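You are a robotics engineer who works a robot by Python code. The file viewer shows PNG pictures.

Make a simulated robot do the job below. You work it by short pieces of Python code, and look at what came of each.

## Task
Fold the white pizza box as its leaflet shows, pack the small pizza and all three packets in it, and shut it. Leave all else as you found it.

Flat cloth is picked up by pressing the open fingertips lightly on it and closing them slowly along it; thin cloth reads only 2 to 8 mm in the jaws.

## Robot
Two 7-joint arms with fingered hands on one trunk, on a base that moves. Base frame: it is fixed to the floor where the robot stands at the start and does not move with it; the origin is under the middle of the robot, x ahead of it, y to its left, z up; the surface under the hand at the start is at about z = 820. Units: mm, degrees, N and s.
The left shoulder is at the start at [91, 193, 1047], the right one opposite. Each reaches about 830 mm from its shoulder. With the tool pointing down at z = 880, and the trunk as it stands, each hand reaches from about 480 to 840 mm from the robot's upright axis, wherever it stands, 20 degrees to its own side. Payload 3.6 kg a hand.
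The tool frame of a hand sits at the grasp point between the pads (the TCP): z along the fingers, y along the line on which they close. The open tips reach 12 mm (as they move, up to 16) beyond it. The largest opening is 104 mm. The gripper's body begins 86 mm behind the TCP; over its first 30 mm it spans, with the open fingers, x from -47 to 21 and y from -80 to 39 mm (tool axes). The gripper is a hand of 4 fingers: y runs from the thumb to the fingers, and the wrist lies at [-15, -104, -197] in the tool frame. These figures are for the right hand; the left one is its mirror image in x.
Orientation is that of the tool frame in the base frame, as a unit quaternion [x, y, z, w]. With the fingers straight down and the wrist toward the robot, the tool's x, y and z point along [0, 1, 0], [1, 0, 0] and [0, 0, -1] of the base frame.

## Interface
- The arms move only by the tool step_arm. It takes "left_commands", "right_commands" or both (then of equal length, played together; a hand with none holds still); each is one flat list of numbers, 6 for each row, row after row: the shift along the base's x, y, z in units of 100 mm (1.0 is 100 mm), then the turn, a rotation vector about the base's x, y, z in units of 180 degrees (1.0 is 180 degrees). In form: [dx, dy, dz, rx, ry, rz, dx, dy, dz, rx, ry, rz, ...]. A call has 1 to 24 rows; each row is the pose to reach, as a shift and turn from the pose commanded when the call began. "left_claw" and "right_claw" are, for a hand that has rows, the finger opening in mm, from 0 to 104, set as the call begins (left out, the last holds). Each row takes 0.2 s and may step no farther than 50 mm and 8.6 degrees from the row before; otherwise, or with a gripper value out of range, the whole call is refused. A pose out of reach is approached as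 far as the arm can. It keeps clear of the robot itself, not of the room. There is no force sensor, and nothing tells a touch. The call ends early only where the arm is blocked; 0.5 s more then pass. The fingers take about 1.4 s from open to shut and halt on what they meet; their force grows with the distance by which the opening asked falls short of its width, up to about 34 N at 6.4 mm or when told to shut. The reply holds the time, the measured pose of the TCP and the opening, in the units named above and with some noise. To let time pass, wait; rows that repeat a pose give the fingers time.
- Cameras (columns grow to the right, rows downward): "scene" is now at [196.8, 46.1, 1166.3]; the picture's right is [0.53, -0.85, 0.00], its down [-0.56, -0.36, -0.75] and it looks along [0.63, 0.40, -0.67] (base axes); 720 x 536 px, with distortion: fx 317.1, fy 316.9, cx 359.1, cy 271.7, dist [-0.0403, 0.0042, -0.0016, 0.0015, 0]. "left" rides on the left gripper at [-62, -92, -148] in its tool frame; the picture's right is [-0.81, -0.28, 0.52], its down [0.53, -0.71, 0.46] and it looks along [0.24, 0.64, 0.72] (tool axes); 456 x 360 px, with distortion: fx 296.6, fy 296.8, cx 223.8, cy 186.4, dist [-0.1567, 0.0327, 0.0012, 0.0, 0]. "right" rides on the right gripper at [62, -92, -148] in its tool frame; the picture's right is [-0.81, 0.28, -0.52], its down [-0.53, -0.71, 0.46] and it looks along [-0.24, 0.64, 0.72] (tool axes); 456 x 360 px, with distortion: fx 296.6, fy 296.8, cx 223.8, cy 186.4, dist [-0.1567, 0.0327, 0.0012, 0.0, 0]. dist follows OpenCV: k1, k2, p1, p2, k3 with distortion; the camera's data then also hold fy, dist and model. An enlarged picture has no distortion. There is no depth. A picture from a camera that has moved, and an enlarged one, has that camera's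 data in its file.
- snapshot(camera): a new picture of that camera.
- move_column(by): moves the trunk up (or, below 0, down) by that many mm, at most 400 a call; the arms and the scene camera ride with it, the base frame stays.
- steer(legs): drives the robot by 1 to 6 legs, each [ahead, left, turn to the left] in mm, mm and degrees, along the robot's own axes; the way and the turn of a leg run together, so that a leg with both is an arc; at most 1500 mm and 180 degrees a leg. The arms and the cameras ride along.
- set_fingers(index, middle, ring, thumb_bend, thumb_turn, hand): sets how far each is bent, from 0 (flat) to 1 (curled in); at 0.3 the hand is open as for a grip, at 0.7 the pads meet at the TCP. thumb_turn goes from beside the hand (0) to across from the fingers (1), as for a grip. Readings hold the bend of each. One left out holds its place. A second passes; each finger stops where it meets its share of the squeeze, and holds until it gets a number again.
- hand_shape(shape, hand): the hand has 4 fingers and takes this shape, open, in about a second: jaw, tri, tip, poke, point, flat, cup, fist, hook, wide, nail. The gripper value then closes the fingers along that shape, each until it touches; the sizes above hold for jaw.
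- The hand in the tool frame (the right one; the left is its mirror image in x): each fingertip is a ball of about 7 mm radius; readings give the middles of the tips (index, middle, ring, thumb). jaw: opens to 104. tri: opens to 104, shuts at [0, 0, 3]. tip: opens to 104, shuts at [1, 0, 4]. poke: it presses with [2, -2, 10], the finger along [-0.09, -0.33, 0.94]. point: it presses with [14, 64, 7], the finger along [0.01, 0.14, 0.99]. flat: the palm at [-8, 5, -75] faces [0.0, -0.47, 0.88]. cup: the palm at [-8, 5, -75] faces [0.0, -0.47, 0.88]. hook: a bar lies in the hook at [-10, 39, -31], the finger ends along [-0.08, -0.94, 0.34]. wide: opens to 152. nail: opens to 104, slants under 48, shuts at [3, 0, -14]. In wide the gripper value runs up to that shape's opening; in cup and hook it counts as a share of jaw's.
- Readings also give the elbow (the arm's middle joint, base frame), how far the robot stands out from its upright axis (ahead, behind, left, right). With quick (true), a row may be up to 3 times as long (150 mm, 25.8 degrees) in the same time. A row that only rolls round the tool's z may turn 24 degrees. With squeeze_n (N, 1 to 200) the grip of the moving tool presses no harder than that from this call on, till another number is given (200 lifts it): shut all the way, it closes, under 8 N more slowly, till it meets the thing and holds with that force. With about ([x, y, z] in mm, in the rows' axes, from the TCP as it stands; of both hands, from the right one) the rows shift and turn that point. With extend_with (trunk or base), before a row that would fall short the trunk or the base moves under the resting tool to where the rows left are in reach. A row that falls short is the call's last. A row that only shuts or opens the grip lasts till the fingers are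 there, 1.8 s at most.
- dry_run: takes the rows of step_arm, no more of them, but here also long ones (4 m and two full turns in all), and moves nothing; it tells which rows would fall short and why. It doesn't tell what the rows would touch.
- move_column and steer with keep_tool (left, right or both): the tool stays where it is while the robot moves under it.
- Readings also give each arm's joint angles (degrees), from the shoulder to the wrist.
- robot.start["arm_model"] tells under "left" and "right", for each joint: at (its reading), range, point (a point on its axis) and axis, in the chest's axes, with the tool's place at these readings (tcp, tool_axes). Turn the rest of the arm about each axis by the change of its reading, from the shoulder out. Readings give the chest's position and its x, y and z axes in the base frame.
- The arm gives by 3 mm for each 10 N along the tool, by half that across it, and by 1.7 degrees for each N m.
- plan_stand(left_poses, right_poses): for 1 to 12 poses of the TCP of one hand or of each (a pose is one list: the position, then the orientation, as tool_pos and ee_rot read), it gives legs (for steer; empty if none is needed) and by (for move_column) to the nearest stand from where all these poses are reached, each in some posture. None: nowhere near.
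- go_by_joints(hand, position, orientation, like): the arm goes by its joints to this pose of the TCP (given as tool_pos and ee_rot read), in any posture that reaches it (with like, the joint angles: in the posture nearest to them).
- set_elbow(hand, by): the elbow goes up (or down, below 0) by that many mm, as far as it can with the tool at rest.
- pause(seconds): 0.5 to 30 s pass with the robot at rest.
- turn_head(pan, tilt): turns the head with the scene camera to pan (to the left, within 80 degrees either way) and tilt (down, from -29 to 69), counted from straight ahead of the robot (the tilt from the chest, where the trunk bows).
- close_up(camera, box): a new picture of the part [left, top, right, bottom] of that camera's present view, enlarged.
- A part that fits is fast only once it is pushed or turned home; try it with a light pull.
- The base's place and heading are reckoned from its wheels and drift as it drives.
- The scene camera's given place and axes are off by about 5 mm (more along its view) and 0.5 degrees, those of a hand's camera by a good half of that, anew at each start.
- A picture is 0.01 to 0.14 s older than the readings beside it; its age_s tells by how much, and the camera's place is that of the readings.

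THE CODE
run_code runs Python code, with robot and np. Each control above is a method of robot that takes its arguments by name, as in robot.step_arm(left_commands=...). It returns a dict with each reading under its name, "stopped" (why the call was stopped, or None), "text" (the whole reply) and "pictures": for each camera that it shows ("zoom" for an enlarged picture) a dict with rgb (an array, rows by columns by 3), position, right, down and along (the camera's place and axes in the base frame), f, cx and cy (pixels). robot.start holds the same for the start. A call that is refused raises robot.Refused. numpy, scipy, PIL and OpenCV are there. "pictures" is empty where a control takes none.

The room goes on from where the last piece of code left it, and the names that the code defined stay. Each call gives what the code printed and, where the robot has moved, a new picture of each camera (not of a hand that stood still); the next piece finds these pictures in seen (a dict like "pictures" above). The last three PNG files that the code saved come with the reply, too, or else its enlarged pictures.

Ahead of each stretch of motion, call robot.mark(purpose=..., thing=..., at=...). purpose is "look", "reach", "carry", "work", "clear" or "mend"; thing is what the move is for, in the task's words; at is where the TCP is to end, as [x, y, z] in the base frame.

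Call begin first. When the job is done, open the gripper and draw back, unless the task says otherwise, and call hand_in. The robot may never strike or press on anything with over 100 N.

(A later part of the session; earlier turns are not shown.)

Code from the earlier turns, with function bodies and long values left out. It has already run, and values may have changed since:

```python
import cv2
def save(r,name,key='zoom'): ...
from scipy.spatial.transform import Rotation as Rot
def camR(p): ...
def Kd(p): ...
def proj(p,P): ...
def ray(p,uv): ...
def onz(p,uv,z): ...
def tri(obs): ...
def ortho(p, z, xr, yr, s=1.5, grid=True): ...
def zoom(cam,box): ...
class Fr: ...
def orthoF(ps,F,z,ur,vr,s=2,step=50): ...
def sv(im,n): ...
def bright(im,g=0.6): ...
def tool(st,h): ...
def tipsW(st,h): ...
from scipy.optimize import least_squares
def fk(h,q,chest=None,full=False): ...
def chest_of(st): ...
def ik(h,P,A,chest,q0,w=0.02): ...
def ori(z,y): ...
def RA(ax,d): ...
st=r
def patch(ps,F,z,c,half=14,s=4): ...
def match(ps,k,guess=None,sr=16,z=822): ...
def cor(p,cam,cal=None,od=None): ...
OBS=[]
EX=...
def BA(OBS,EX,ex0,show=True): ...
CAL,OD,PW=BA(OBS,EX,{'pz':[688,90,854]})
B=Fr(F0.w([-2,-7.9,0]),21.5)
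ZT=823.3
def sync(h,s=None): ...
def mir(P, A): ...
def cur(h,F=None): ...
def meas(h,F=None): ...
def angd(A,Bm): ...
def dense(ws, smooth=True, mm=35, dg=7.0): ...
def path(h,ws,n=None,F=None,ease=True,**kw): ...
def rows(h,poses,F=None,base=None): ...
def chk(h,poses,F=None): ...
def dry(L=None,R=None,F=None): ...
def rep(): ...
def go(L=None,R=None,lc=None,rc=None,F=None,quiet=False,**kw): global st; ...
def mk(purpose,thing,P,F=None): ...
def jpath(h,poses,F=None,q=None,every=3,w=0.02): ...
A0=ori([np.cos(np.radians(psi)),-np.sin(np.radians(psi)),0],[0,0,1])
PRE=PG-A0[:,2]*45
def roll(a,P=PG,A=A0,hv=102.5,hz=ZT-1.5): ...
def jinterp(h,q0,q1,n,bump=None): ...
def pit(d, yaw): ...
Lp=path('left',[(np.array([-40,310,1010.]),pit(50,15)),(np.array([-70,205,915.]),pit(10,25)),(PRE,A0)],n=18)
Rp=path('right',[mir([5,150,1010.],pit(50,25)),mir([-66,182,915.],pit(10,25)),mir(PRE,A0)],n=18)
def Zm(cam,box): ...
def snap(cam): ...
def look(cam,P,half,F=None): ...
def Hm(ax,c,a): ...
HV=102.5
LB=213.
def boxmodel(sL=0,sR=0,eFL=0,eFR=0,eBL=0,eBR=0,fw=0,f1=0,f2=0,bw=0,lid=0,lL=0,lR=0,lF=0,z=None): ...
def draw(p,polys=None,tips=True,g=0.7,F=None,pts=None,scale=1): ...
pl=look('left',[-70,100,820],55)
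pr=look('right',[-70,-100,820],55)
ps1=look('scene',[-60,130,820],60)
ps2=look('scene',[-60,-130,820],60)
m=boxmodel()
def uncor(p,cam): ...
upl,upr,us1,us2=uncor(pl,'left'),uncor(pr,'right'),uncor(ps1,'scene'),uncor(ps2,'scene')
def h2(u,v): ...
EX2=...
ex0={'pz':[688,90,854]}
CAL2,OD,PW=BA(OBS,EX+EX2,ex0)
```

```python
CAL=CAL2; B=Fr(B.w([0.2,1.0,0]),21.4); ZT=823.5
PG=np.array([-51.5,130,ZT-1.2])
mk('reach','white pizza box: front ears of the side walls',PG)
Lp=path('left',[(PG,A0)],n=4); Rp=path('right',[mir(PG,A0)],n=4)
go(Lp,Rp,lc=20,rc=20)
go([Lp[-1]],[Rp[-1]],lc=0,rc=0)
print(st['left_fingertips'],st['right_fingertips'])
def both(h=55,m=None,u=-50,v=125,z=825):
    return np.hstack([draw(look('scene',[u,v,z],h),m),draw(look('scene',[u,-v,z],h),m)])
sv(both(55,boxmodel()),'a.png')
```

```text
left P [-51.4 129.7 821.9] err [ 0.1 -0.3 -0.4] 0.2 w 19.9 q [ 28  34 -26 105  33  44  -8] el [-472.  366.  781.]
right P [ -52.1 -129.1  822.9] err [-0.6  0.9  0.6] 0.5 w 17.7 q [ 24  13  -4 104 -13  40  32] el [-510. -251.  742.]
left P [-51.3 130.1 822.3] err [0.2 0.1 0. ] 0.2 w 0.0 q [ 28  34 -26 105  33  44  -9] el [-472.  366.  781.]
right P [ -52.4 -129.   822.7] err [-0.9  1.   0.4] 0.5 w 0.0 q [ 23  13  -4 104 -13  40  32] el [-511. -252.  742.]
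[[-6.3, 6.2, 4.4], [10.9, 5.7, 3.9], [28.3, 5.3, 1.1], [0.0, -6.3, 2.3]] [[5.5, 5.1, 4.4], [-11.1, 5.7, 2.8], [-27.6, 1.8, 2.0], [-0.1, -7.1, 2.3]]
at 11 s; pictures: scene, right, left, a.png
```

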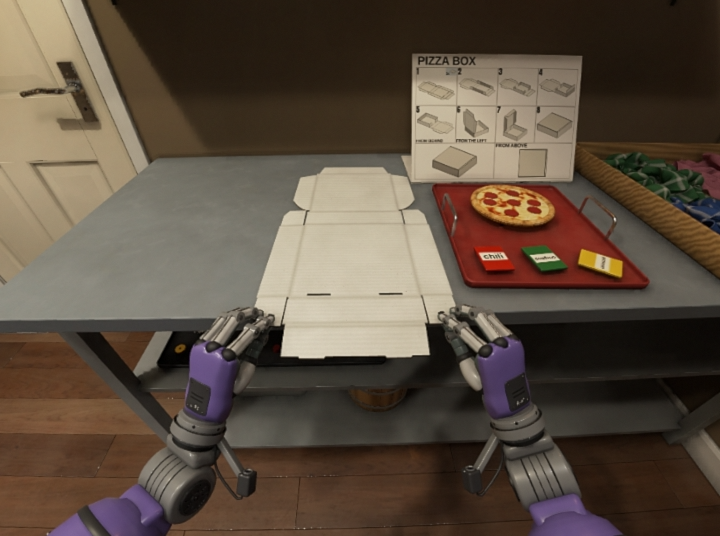

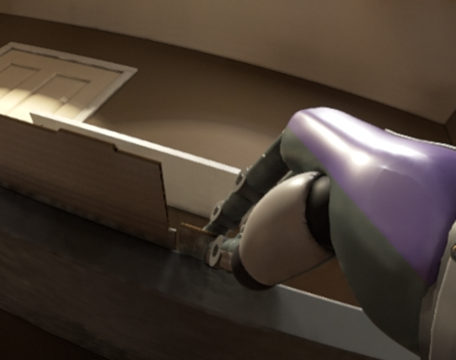

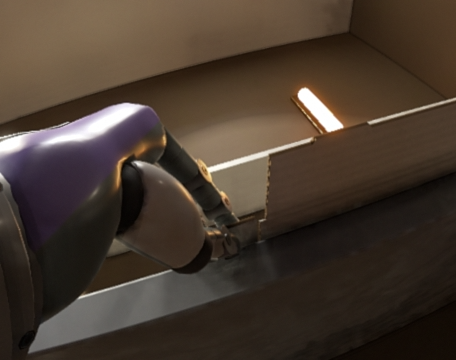

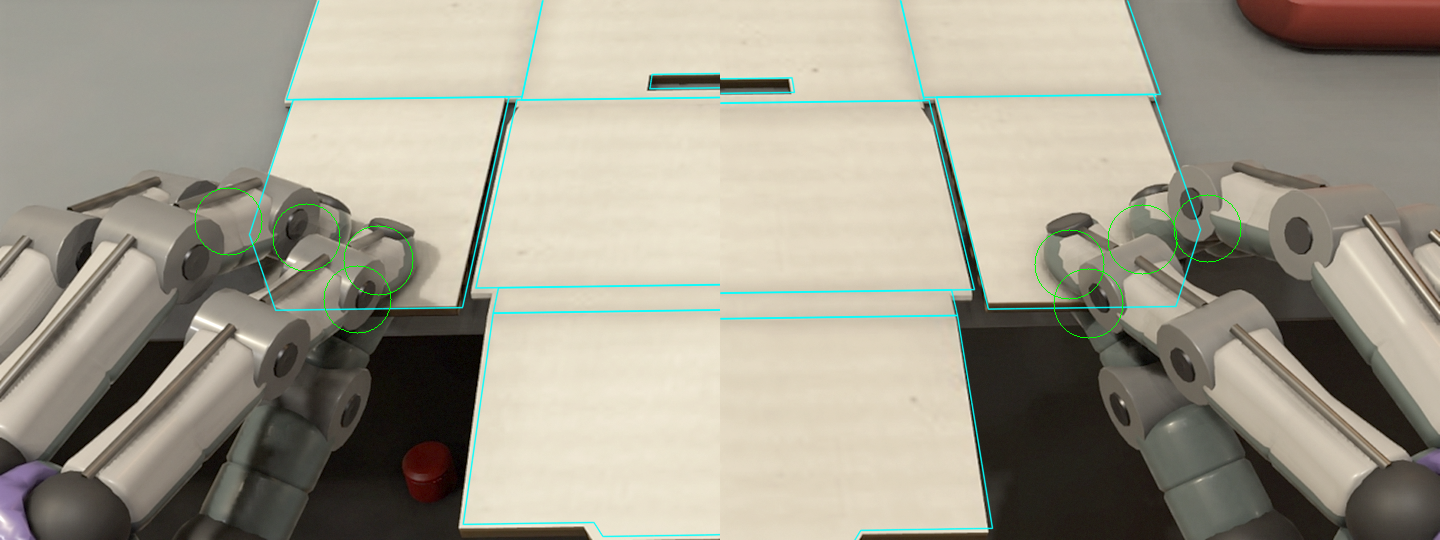

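```python
def roll(a,P=None,A=None,hv=102.5):
    P=PG if P is None else P; A=A0 if A is None else A
    Rr=RA([1,0,0],a); c=np.array([0,hv,ZT-1.0]); return c+Rr@(P-c),Rr@A
rl=[roll(a) for a in np.linspace(0,115,24)]
dry(rl,[mir(*p) for p in rl])
rl=[roll(a) for a in np.linspace(0,48,9)[1:]]
mk('work','white pizza box: side walls',roll(100)[0])
go(rl,[mir(*p) for p in rl])
sv(draw(look('scene',[80,0,840],190),boxmodel(48,48)),'a.png')
```

```text
every row is in reach
left fingertips at the last pose, as now bent (base frame): [[259.0, 378.0, 839.0], [269.0, 375.0, 855.0], [274.0, 371.0, 868.0], [256.0, 386.0, 849.0]]
right fingertips at the last pose, as now bent (base frame): [[324.0, 213.0, 839.0], [328.0, 223.0, 855.0], [331.0, 226.0, 869.0], [327.0, 205.0, 849.0]]
left P [-50.9 124.  843. ] err [0.6 3.  0.2] 0.3 w 0.0 q [ 30  52 -20 126  24   5 -22] el [-458.  439.  844.]
right P [ -50.8 -123.6  842.6] err [ 0.7 -2.6 -0.2] 0.3 w 0.0 q [ 30  49 -17 125 -31   8  33] el [-470. -416.  833.]
at 13 s; pictures: scene, right, left, a.png
```

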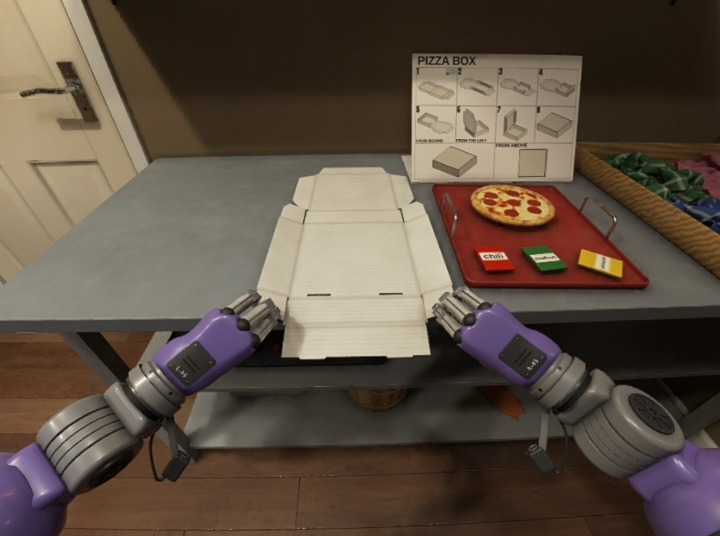

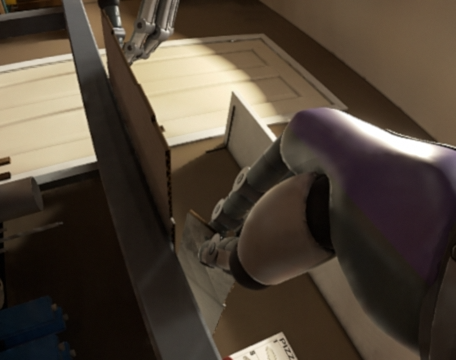

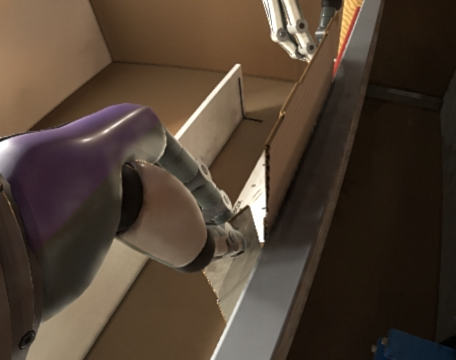

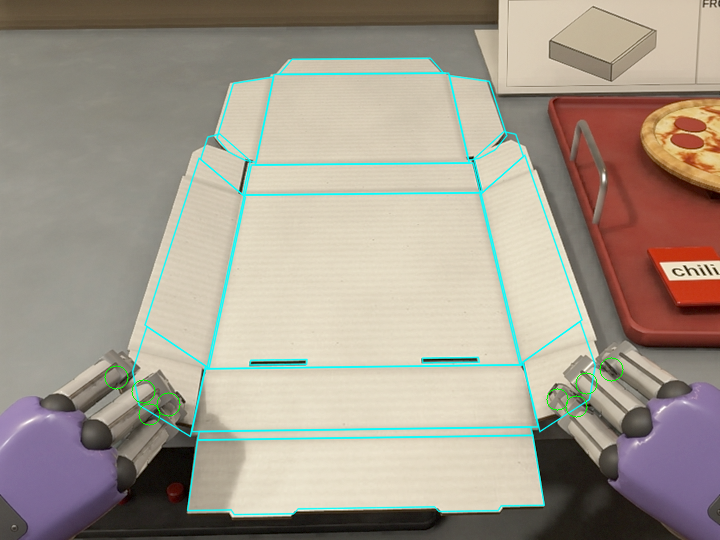

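```python
print(st['left_fingertips'],st['right_fingertips'])
m=boxmodel(28,28,10,10)
sv(both(60,m,u=-20,v=125,z=835),'a.png')
sv(both(60,m,u=220,v=125,z=835),'b.png')
pl=look('left',[-30,120,830],55); pr=look('right',[-30,-120,830],55)
sv(np.hstack([draw(pl,m,g=0.5,scale=2),draw(pr,m,g=0.5,scale=2)]),'c.png')
```

```text
[[-5.0, 7.6, 3.9], [9.8, 1.3, 2.0], [25.7, -2.4, -3.2], [-3.3, -6.5, 2.0]] [[5.5, 7.5, 5.1], [-11.7, 0.9, 1.6], [-27.1, -3.8, -2.2], [2.4, -5.4, 2.5]]
at 13 s; pictures: a.png, b.png, c.png
```

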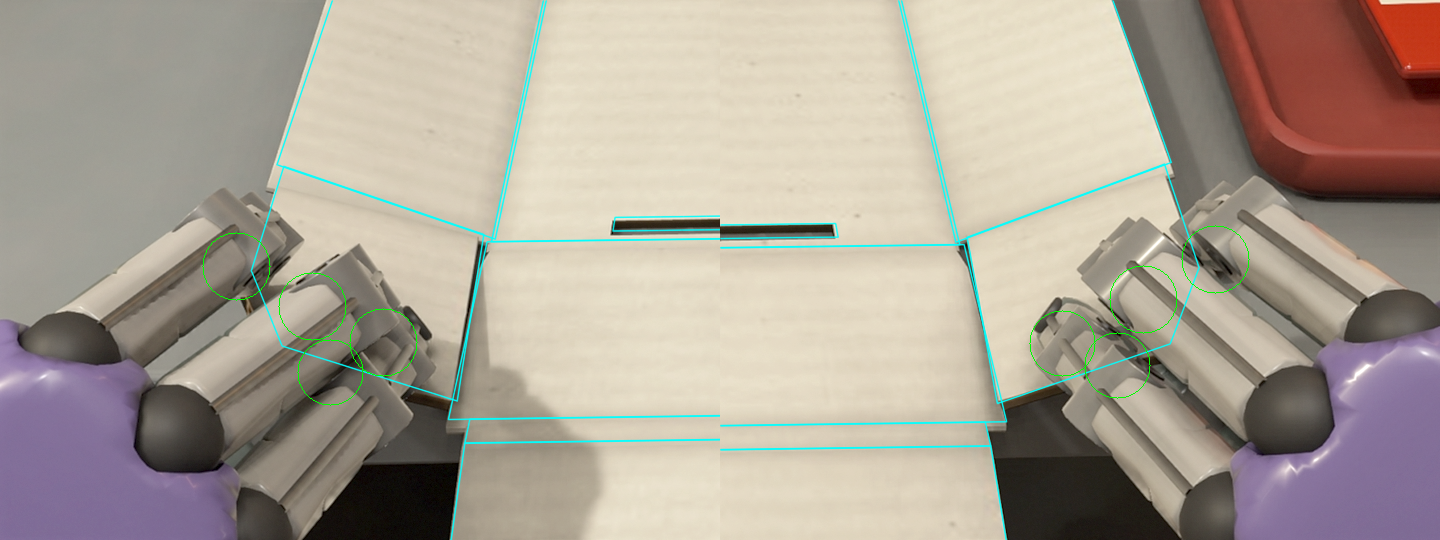

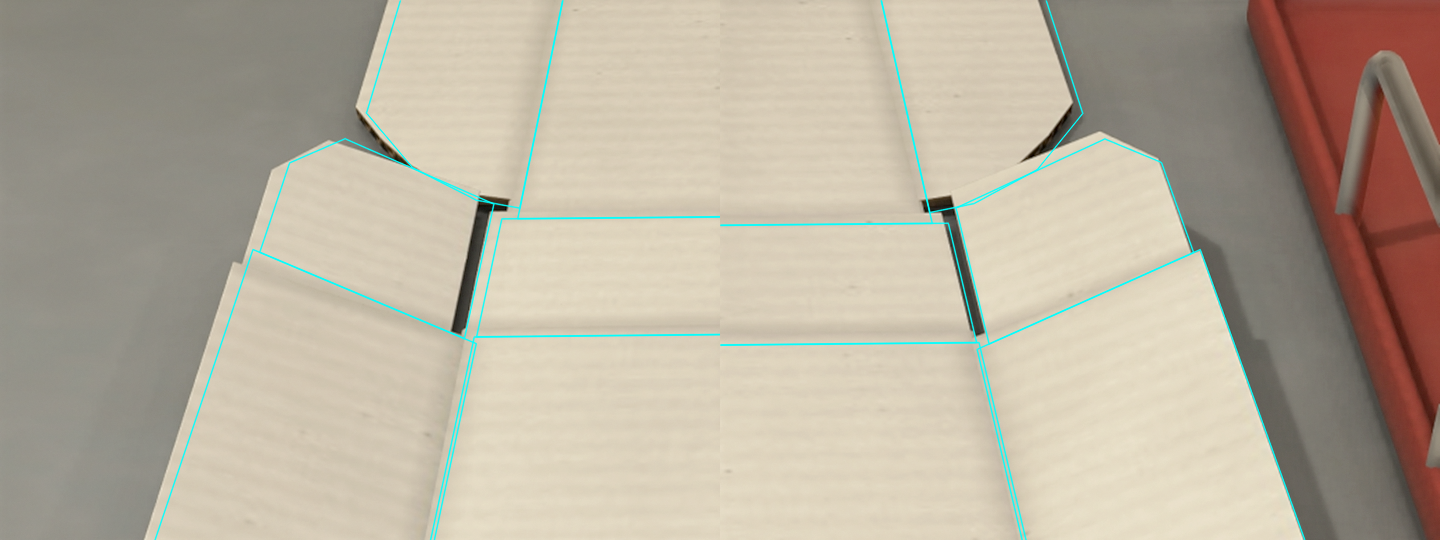

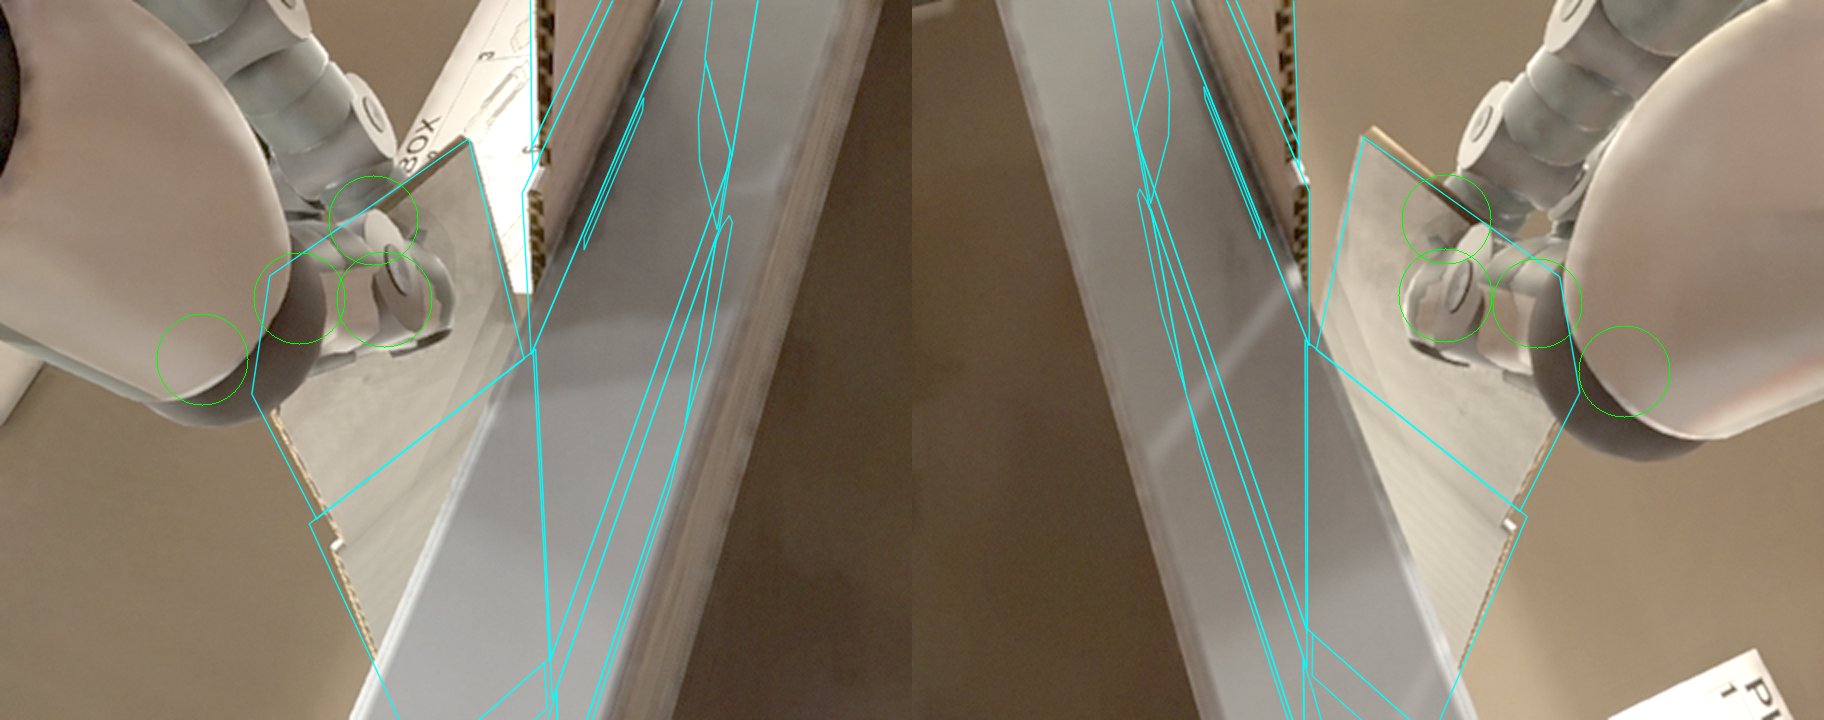

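```python
print(st['left_bend'],st['right_bend'])
for h in('left','right'):
    st=robot.set_fingers(middle=0.5,ring=0.5,hand=h)
rep(); print(st['left_bend'],st['right_bend']); print(st['left_fingertips'],st['right_fingertips'])
m=boxmodel(45,45,10,10)
sv(both(60,m,u=-20,v=125,z=835),'a.png')
sv(draw(look('scene',[80,0,840],190),m),'b.png')
```

```text
[0.69, 0.72, 0.73, 0.71, 1.0] [0.68, 0.72, 0.73, 0.7, 1.0]
left P [-50.7 123.8 841.3] err [ 0.8  2.8 -1.5] 0.3 w 0.0 q [ 30  52 -20 126  24   5 -22] el [-454.  440.  845.]
right P [ -49.7 -122.5  843.3] err [ 1.8 -1.5  0.5] 0.3 w 0.0 q [ 30  49 -17 125 -31   8  33] el [-471. -417.  833.]
[0.68, 0.52, 0.5, 0.71, 1.0] [0.68, 0.52, 0.56, 0.7, 1.0]
[[-4.9, 9.0, 4.8], [7.6, 30.5, 4.2], [27.0, 33.5, -0.3], [-2.4, -4.9, 2.5]] [[6.8, 8.7, 4.9], [-10.1, 30.6, 4.4], [-26.9, 25.4, -0.4], [1.2, -5.0, 1.5]]
at 16 s; pictures: scene, a.png, b.png
```

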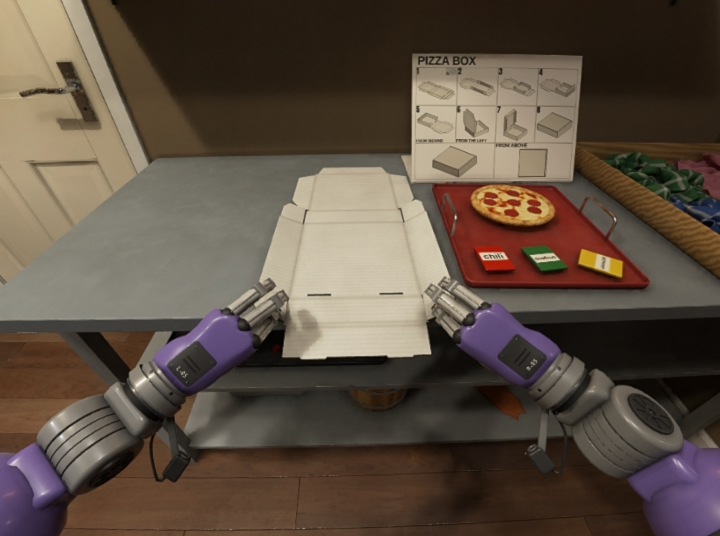

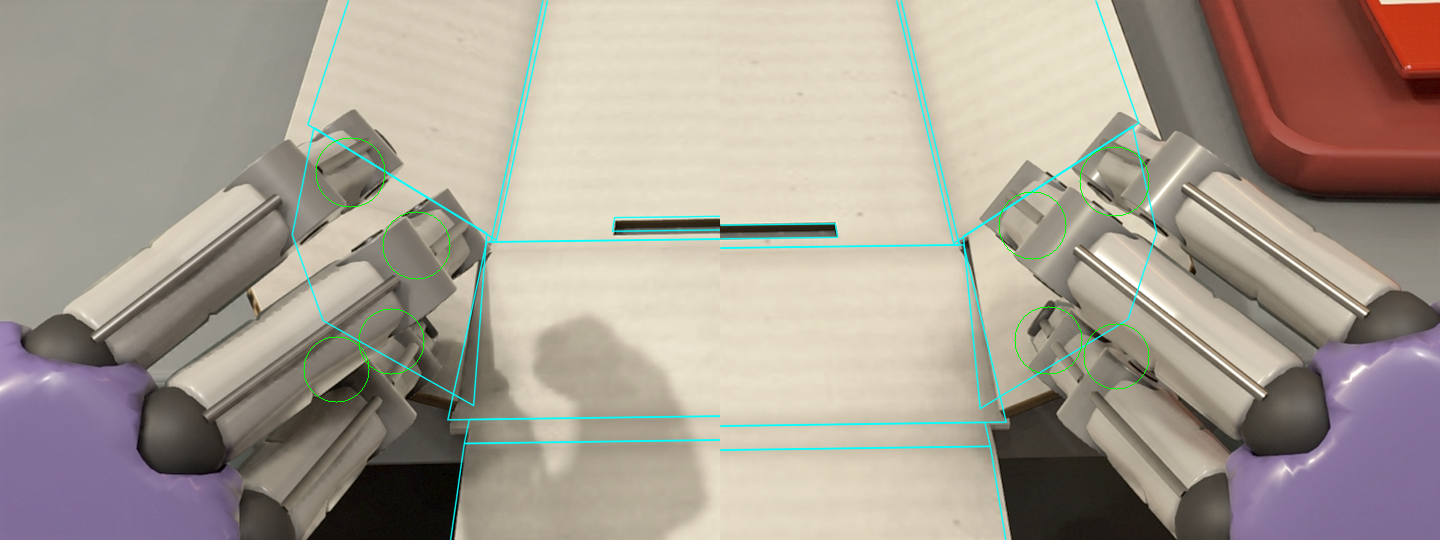

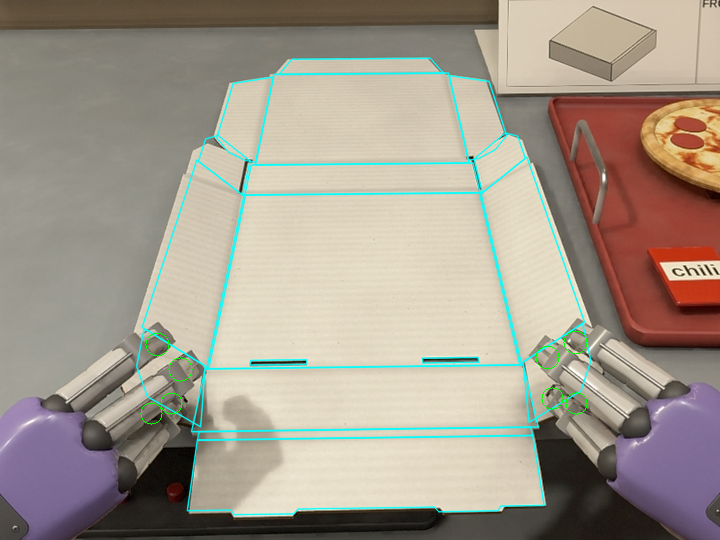

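```python
rl=[roll(a) for a in np.linspace(48,84,7)[1:]]
go(rl,[mir(*p) for p in rl])
print(st['left_fingertips'],st['right_fingertips'])
m=boxmodel(70,70,25,25)
sv(both(60,m,u=-20,v=105,z=845),'a.png')
sv(draw(look('scene',[80,0,840],190),m),'b.png')
pl=look('left',[-30,100,850],60); pr=look('right',[-30,-100,850],60)
sv(np.hstack([draw(pl,m,g=0.5,scale=2),draw(pr,m,g=0.5,scale=2)]),'c.png')
```

```text
left P [-51.8 107.2 849.3] err [-0.3  1.6 -0.5] 0.4 w 0.0 q [ 54  59 -36 138  25 -34 -34] el [-387.  457.  886.]
right P [ -49.2 -107.2  850.2] err [ 2.3 -1.6  0.4] 0.2 w 0.0 q [ 93  70 -80 136   1 -26   2] el [-364. -468.  981.]
[[-5.1, 10.9, 5.1], [7.6, 30.5, 4.2], [27.0, 33.5, -0.3], [-3.0, -4.1, 2.2]] [[5.9, 7.6, 5.4], [-10.2, 30.7, 4.1], [-26.4, 26.5, -0.5], [-1.1, -3.0, 1.7]]
at 18 s; pictures: scene, right, left, a.png, b.png, c.png
```

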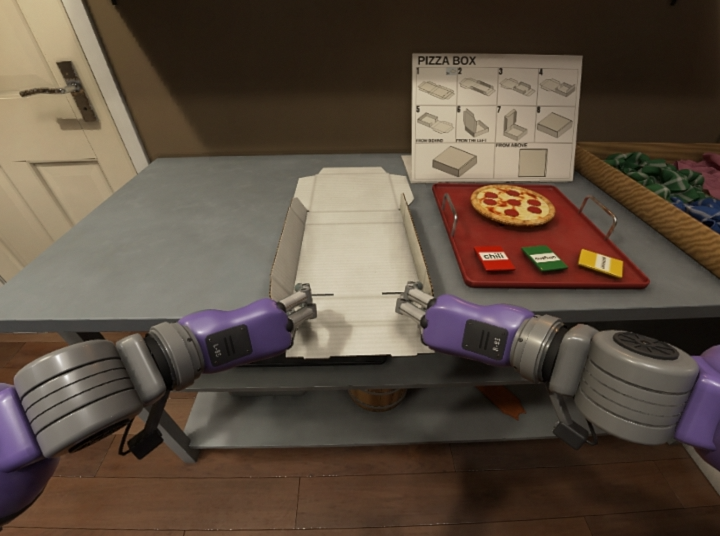

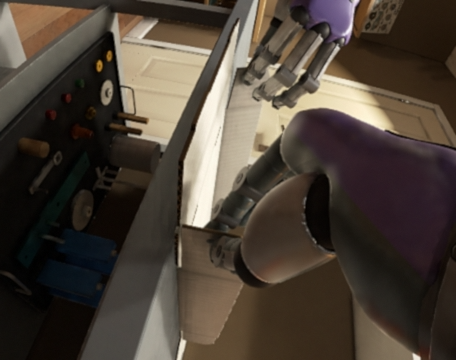

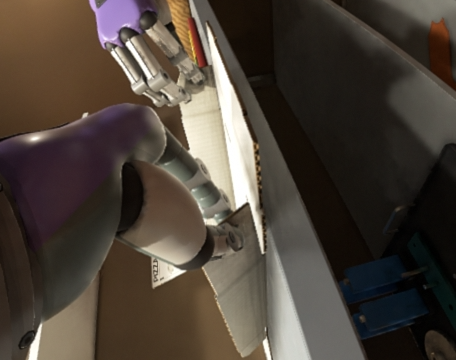

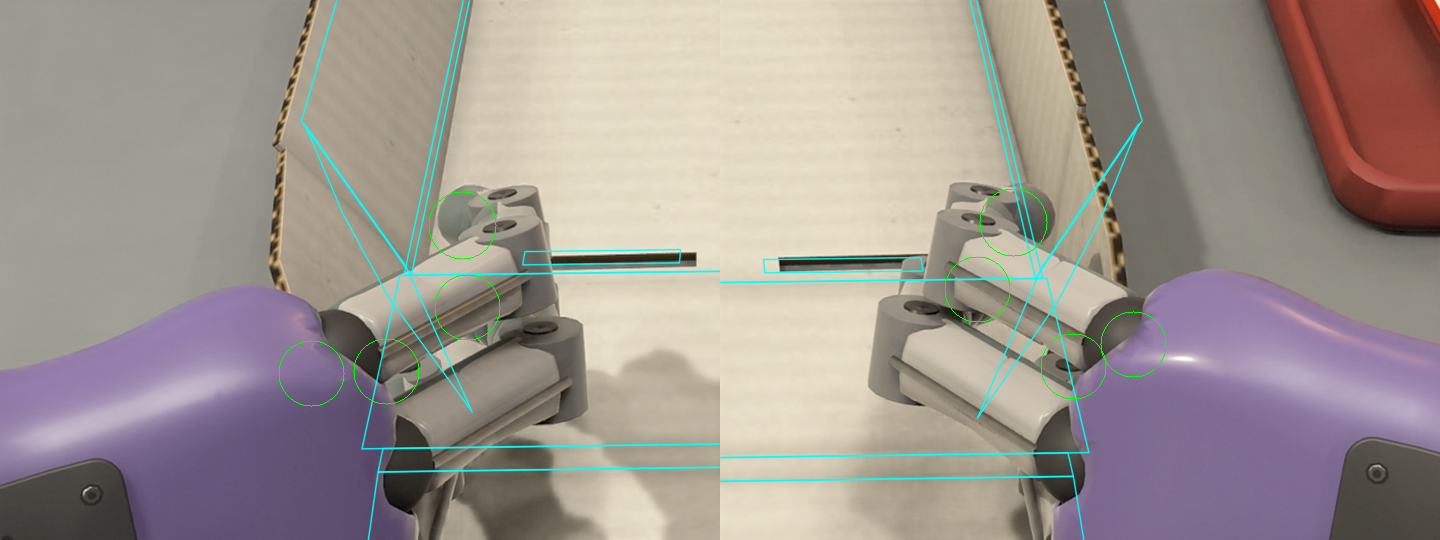

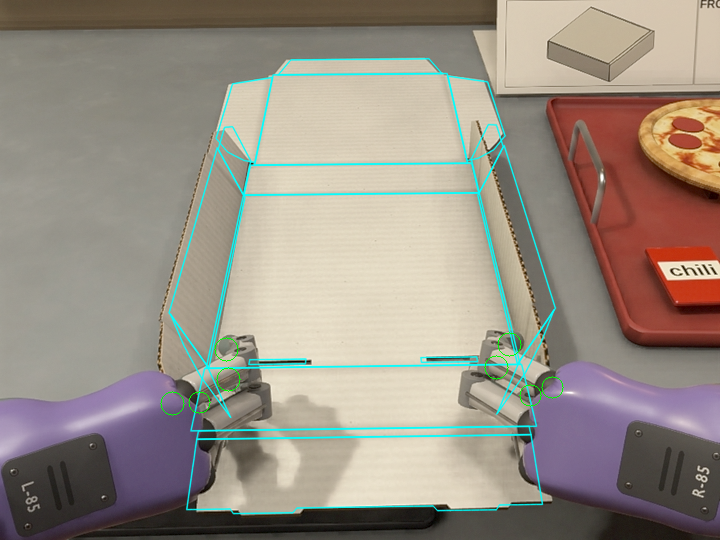

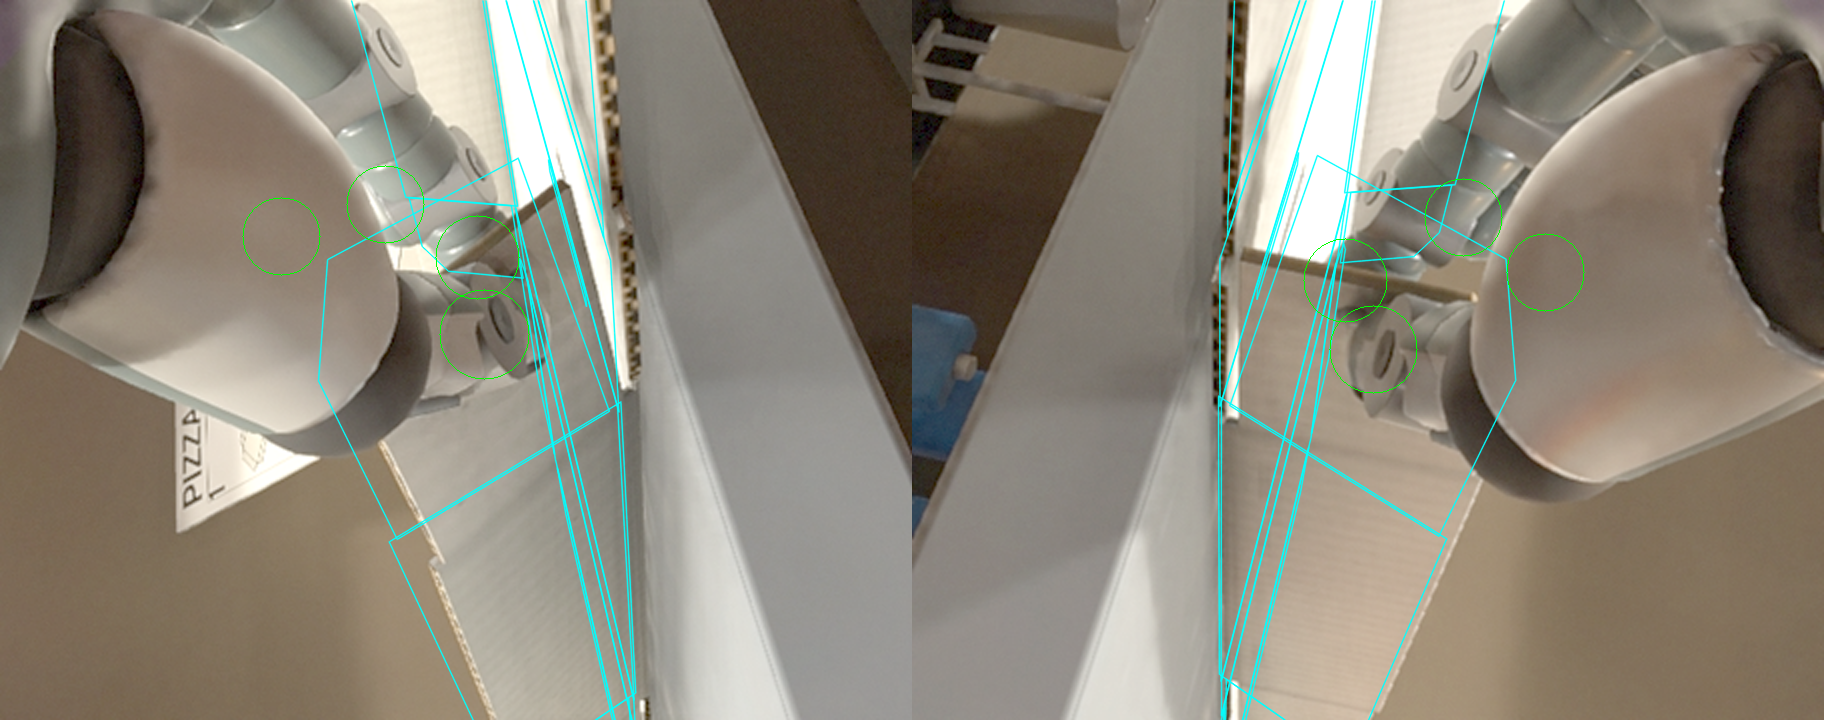

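```python
def roll2(a,b): return roll(a)[0],roll(b)[1]
L=[roll2(a,b) for a,b in zip(np.linspace(84,104,6)[1:],np.linspace(84,118,6)[1:])]
R=[mir(*roll2(a,b)) for a,b in zip(np.linspace(84,98,6)[1:],np.linspace(84,92,6)[1:])]
dry(L,R)
go(L,R)
m=boxmodel(90,110,15,0)
sv(draw(look('scene',[80,0,840],190),m),'b.png')
pl=look('left',[-30,100,850],60); pr=look('right',[-30,-100,850],60)
sv(np.hstack([draw(pl,None,g=0.5,scale=2),draw(pr,None,g=0.5,scale=2)]),'c.png')
```

```text
every row is in reach
left fingertips at the last pose, as now bent (base frame): [[259.0, 380.0, 838.0], [272.0, 361.0, 838.0], [280.0, 351.0, 855.0], [254.0, 389.0, 847.0]]
right fingertips at the last pose, as now bent (base frame): [[326.0, 209.0, 842.0], [322.0, 234.0, 856.0], [327.0, 233.0, 873.0], [329.0, 201.0, 851.0]]
left P [-51.6  95.6 848.1] err [-0.1 -0.4 -1.1] 0.5 w 0.0 q [ 77  46 -53 141  26 -76 -51] el [-297.  407.  888.]
right P [ -48.5 -100.9  849.2] err [ 3.  -2.  -0.6] 0.5 w 0.0 q [100  67 -85 138  10 -34  -9] el [-345. -463.  984.]
at 19 s; pictures: scene, right, left, b.png, c.png
```

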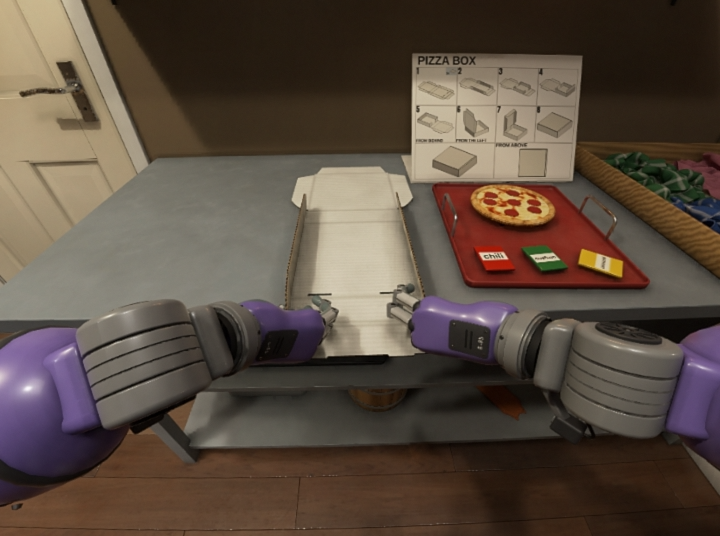

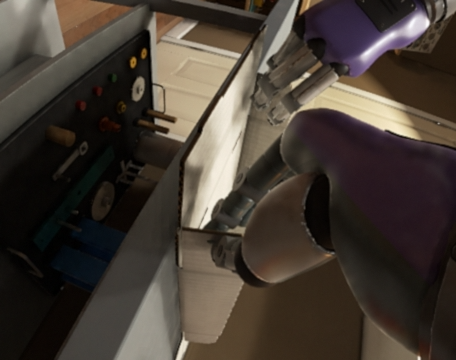

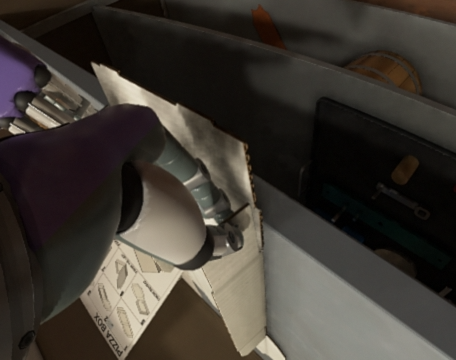

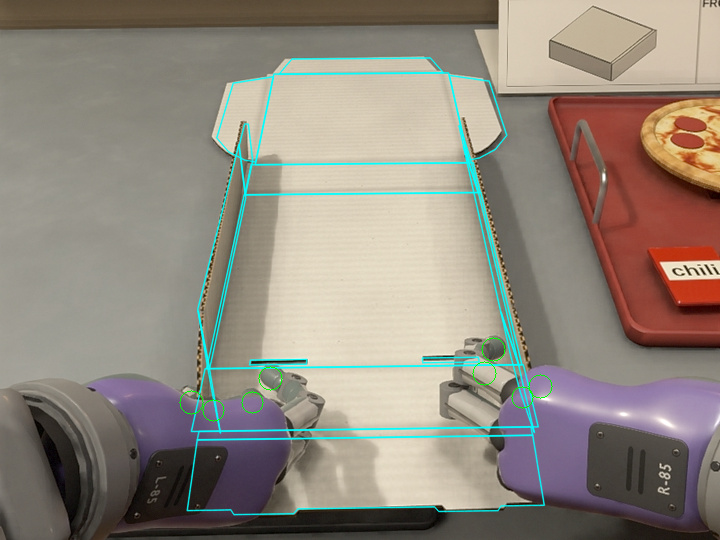

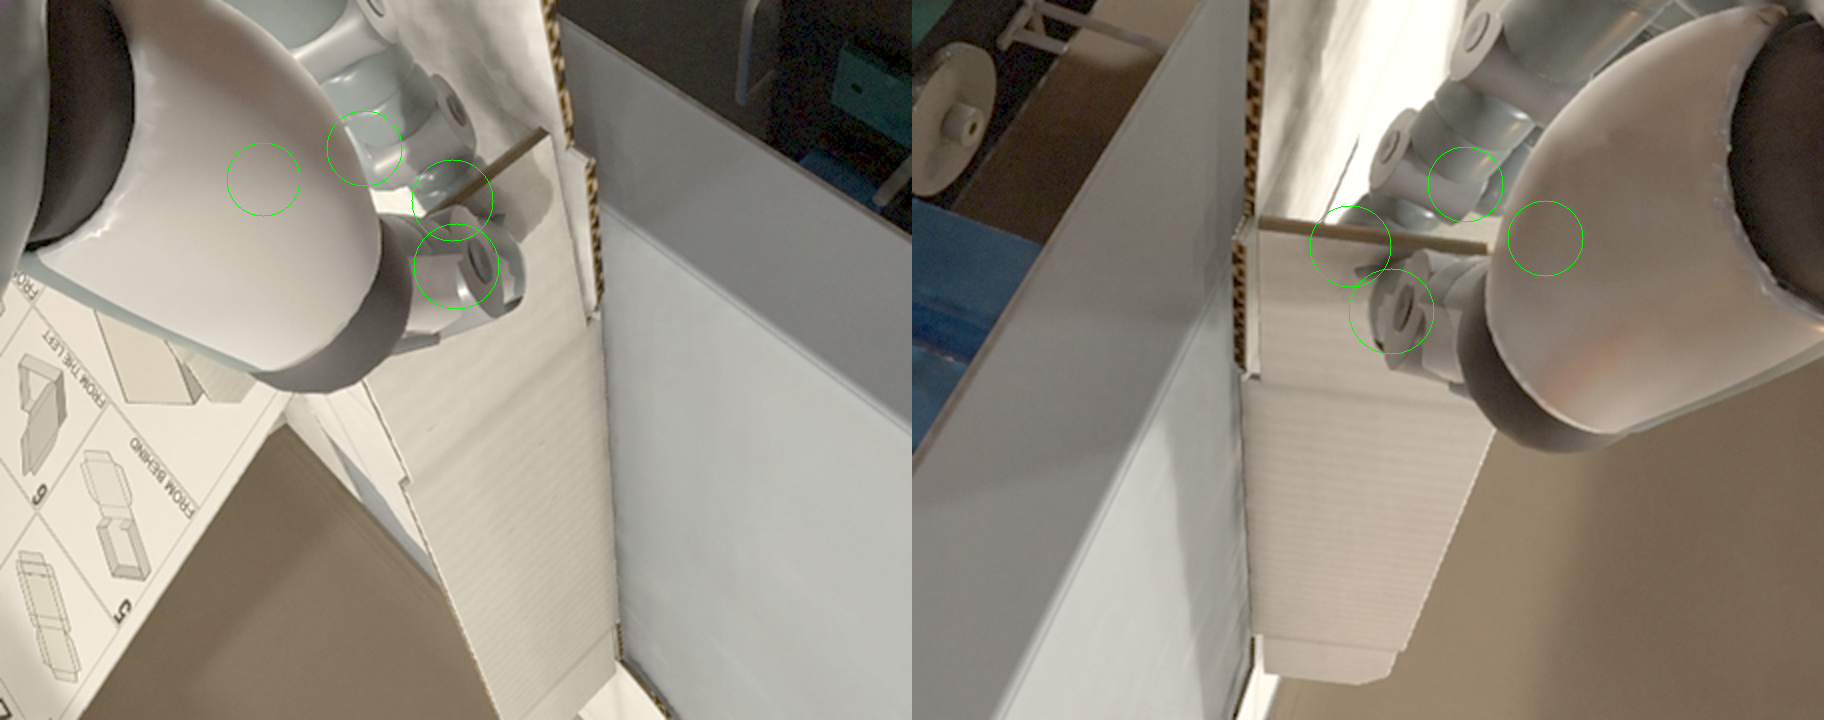

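```python
L=[roll2(a,b) for a,b in zip(np.linspace(104,116,4)[1:],np.linspace(118,122,4)[1:])]
R=[mir(*roll2(a,b)) for a,b in zip(np.linspace(98,106,4)[1:],np.linspace(92,102,4)[1:])]
go(L,R)
zA=look('scene',[235,0,850],100); zB=look('scene',[0,0,850],100)
sv(np.vstack([draw(zA,None,tips=False),draw(zB,None,tips=False)]),'a.png')
```

```text
left P [-51.6  91.9 848. ] err [-0.1  1.2  0.7] 0.4 w 0.0 q [ 79  43 -55 140  24 -82 -53] el [-284.  394.  881.]
right P [-51.2 -96.2 849. ] err [ 0.3 -1.   0. ] 0.3 w 0.0 q [107  62 -89 139  18 -45 -19] el [-318. -452.  992.]
at 20 s; pictures: scene, right, left, a.png
```

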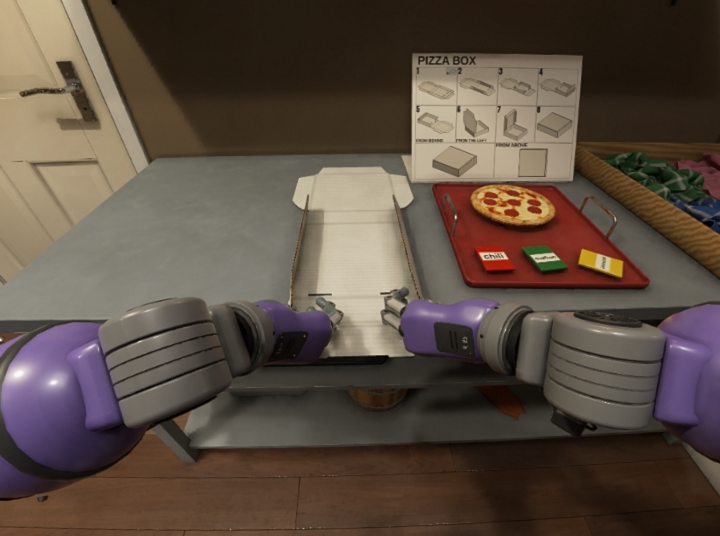

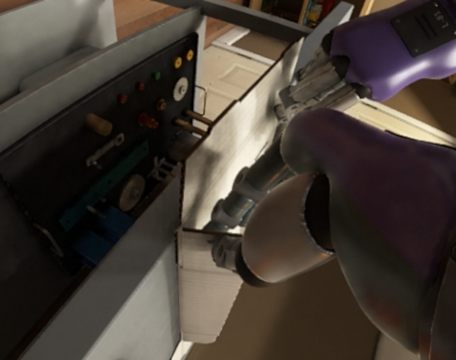

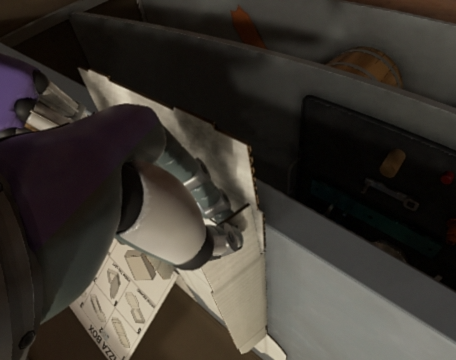

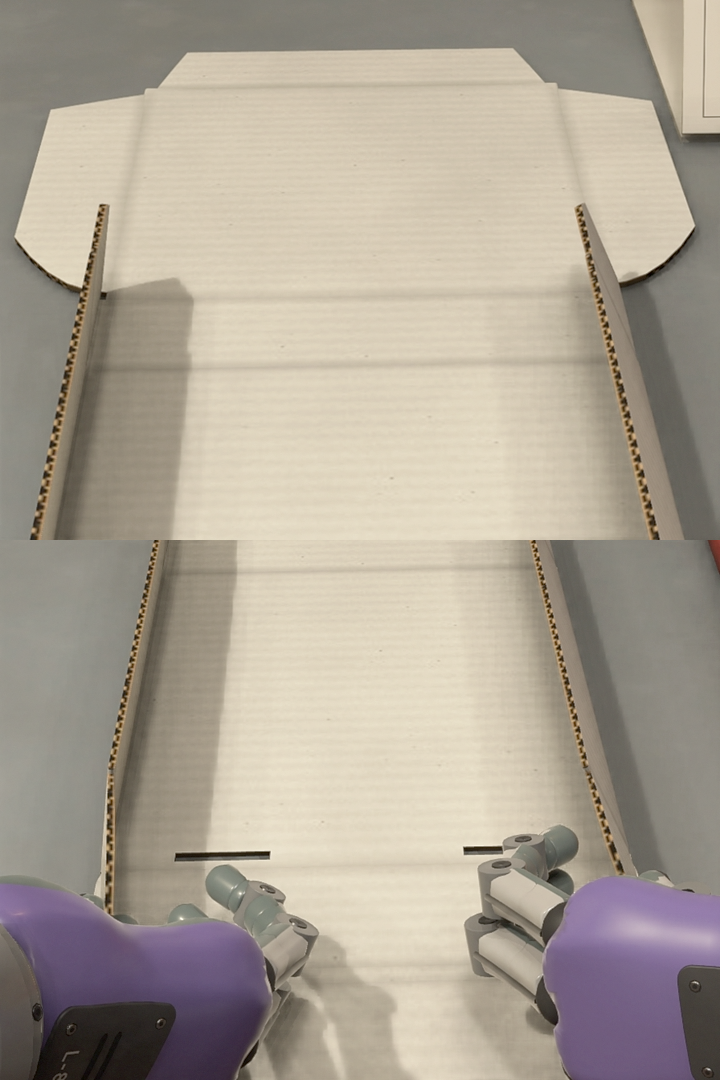

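```python
ANG=dict(sL=0,sR=0,eFL=0,eFR=0,eBL=0,eBR=0,fw=0,f1=0,f2=0,bw=0,lid=0,lL=0,lR=0,lF=0)
def panelT(a):
    hz=ZT-1.5; T={'floor':np.eye(4)}
    for s,n in((1,'L'),(-1,'R')):
        T['s'+n]=Hm([s,0,0],[0,s*HV,hz],a['s'+n]); T['eF'+n]=T['s'+n]@Hm([0,1,0],[1,0,hz],a['eF'+n]); T['eB'+n]=T['s'+n]@Hm([0,-1,0],[210.5,0,hz],a['eB'+n])
    T['fw']=Hm([0,1,0],[0,0,hz],a['fw']); T['f1']=T['fw']@Hm([0,1,0],[-53,0,hz],a['f1']); T['f2']=T['f1']@Hm([0,1,0],[-59.5,0,hz],a['f2'])
    T['bw']=Hm([0,-1,0],[LB,0,hz],a['bw']); T['lid']=T['bw']@Hm([0,-1,0],[265,0,hz],a['lid'])
    for s,n in((1,'L'),(-1,'R')): T['l'+n]=T['lid']@Hm([s,0,0],[0,s*98.3,hz],a['l'+n])
    T['lF']=T['lid']@Hm([0,-1,0],[469,0,hz],a['lF']); return T
def pt(panel,u,v,d=0,a=None):
    # d: depth below the inner (top) face
    return (panelT(ANG if a is None else a)[panel]@np.array([u,v,ZT-d,1]))[:3]
def fit(picks,free,pose=True,apply=True):
    global B
    def un(x):
        a=dict(ANG); a.update(zip(free,x[3:])); return Fr(B.w([x[0],x[1],0]),B.ang+x[2]),a
    def f(x):
        F,a=un(x); r=[]
        for p,uv,m in picks:
            W=F.w(pt(*m,a=a) if len(m)==4 else pt(*m,0,a=a)); r+=list((proj(p,W)[0]-uv)/p['f']*np.linalg.norm(W-p['position']))
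        return np.r_[r,x[:3]*(0.005 if pose else 100),(x[3:]-[ANG[k] for k in free])*0.002]
    s=least_squares(f,np.r_[0,0,0,[ANG[k] for k in free]]); F,a=un(s.x)
    print('shift',s.x[:3].round(1),{k:round(a[k],1) for k in free},'res',np.linalg.norm(s.fun[:2*len(picks)].reshape(-1,2),axis=1).round(1))
    if apply: B=F; ANG.update(a)
ANG.update(sL=100,sR=105)
B0=B
fit([(zA,(186,53),('lF',512,81)),(zA,(513,48),('lF',512,-81)),(zA,(50,110),('lL',445.5,141)),(zA,(652,101),('lR',445.5,-141)),
     (zA,(104,206),('eBL',250,152,1.5)),(zA,(579,206),('eBR',250,-152,1.5)),(zB,(175,321),('floor',3,75)),(zB,(270,319),('floor',3,38)),
     (zB,(113,225),('sL',1,153.5,1.5)),(zB,(587,228),('sR',1,-153.5,1.5))],['sL','sR'],apply=False)
go([L[-1]],[R[-1]],lc=26,rc=26)
zA=look('scene',[235,0,850],100); zB=look('scene',[0,0,850],100)
sv(np.vstack([draw(zA,None,tips=False),draw(zB,None,tips=True)]),'a.png')
pl=look('left',[-30,100,850],60); pr=look('right',[-30,-100,850],60)
sv(np.hstack([draw(pl,None,g=0.5,scale=2),draw(pr,None,g=0.5,scale=2)]),'c.png')
```

```text
shift [ 1.1 -1.6  0.7] {'sL': np.float64(101.3), 'sR': np.float64(114.5)} res [0.7 0.4 0.3 0.6 0.5 1.2 0.7 0.7 1.3 0.7]
left P [-51.7  91.9 847.6] err [-0.2  1.3  0.3] 0.2 w 25.1 q [ 79  43 -56 140  24 -82 -53] el [-281.  392.  882.]
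right P [-51.3 -96.6 849. ] err [ 0.2 -1.5  0. ] 0.3 w 25.4 q [107  62 -89 139  18 -46 -19] el [-318. -452.  992.]
at 23 s; pictures: scene, right, left, a.png, c.png
```

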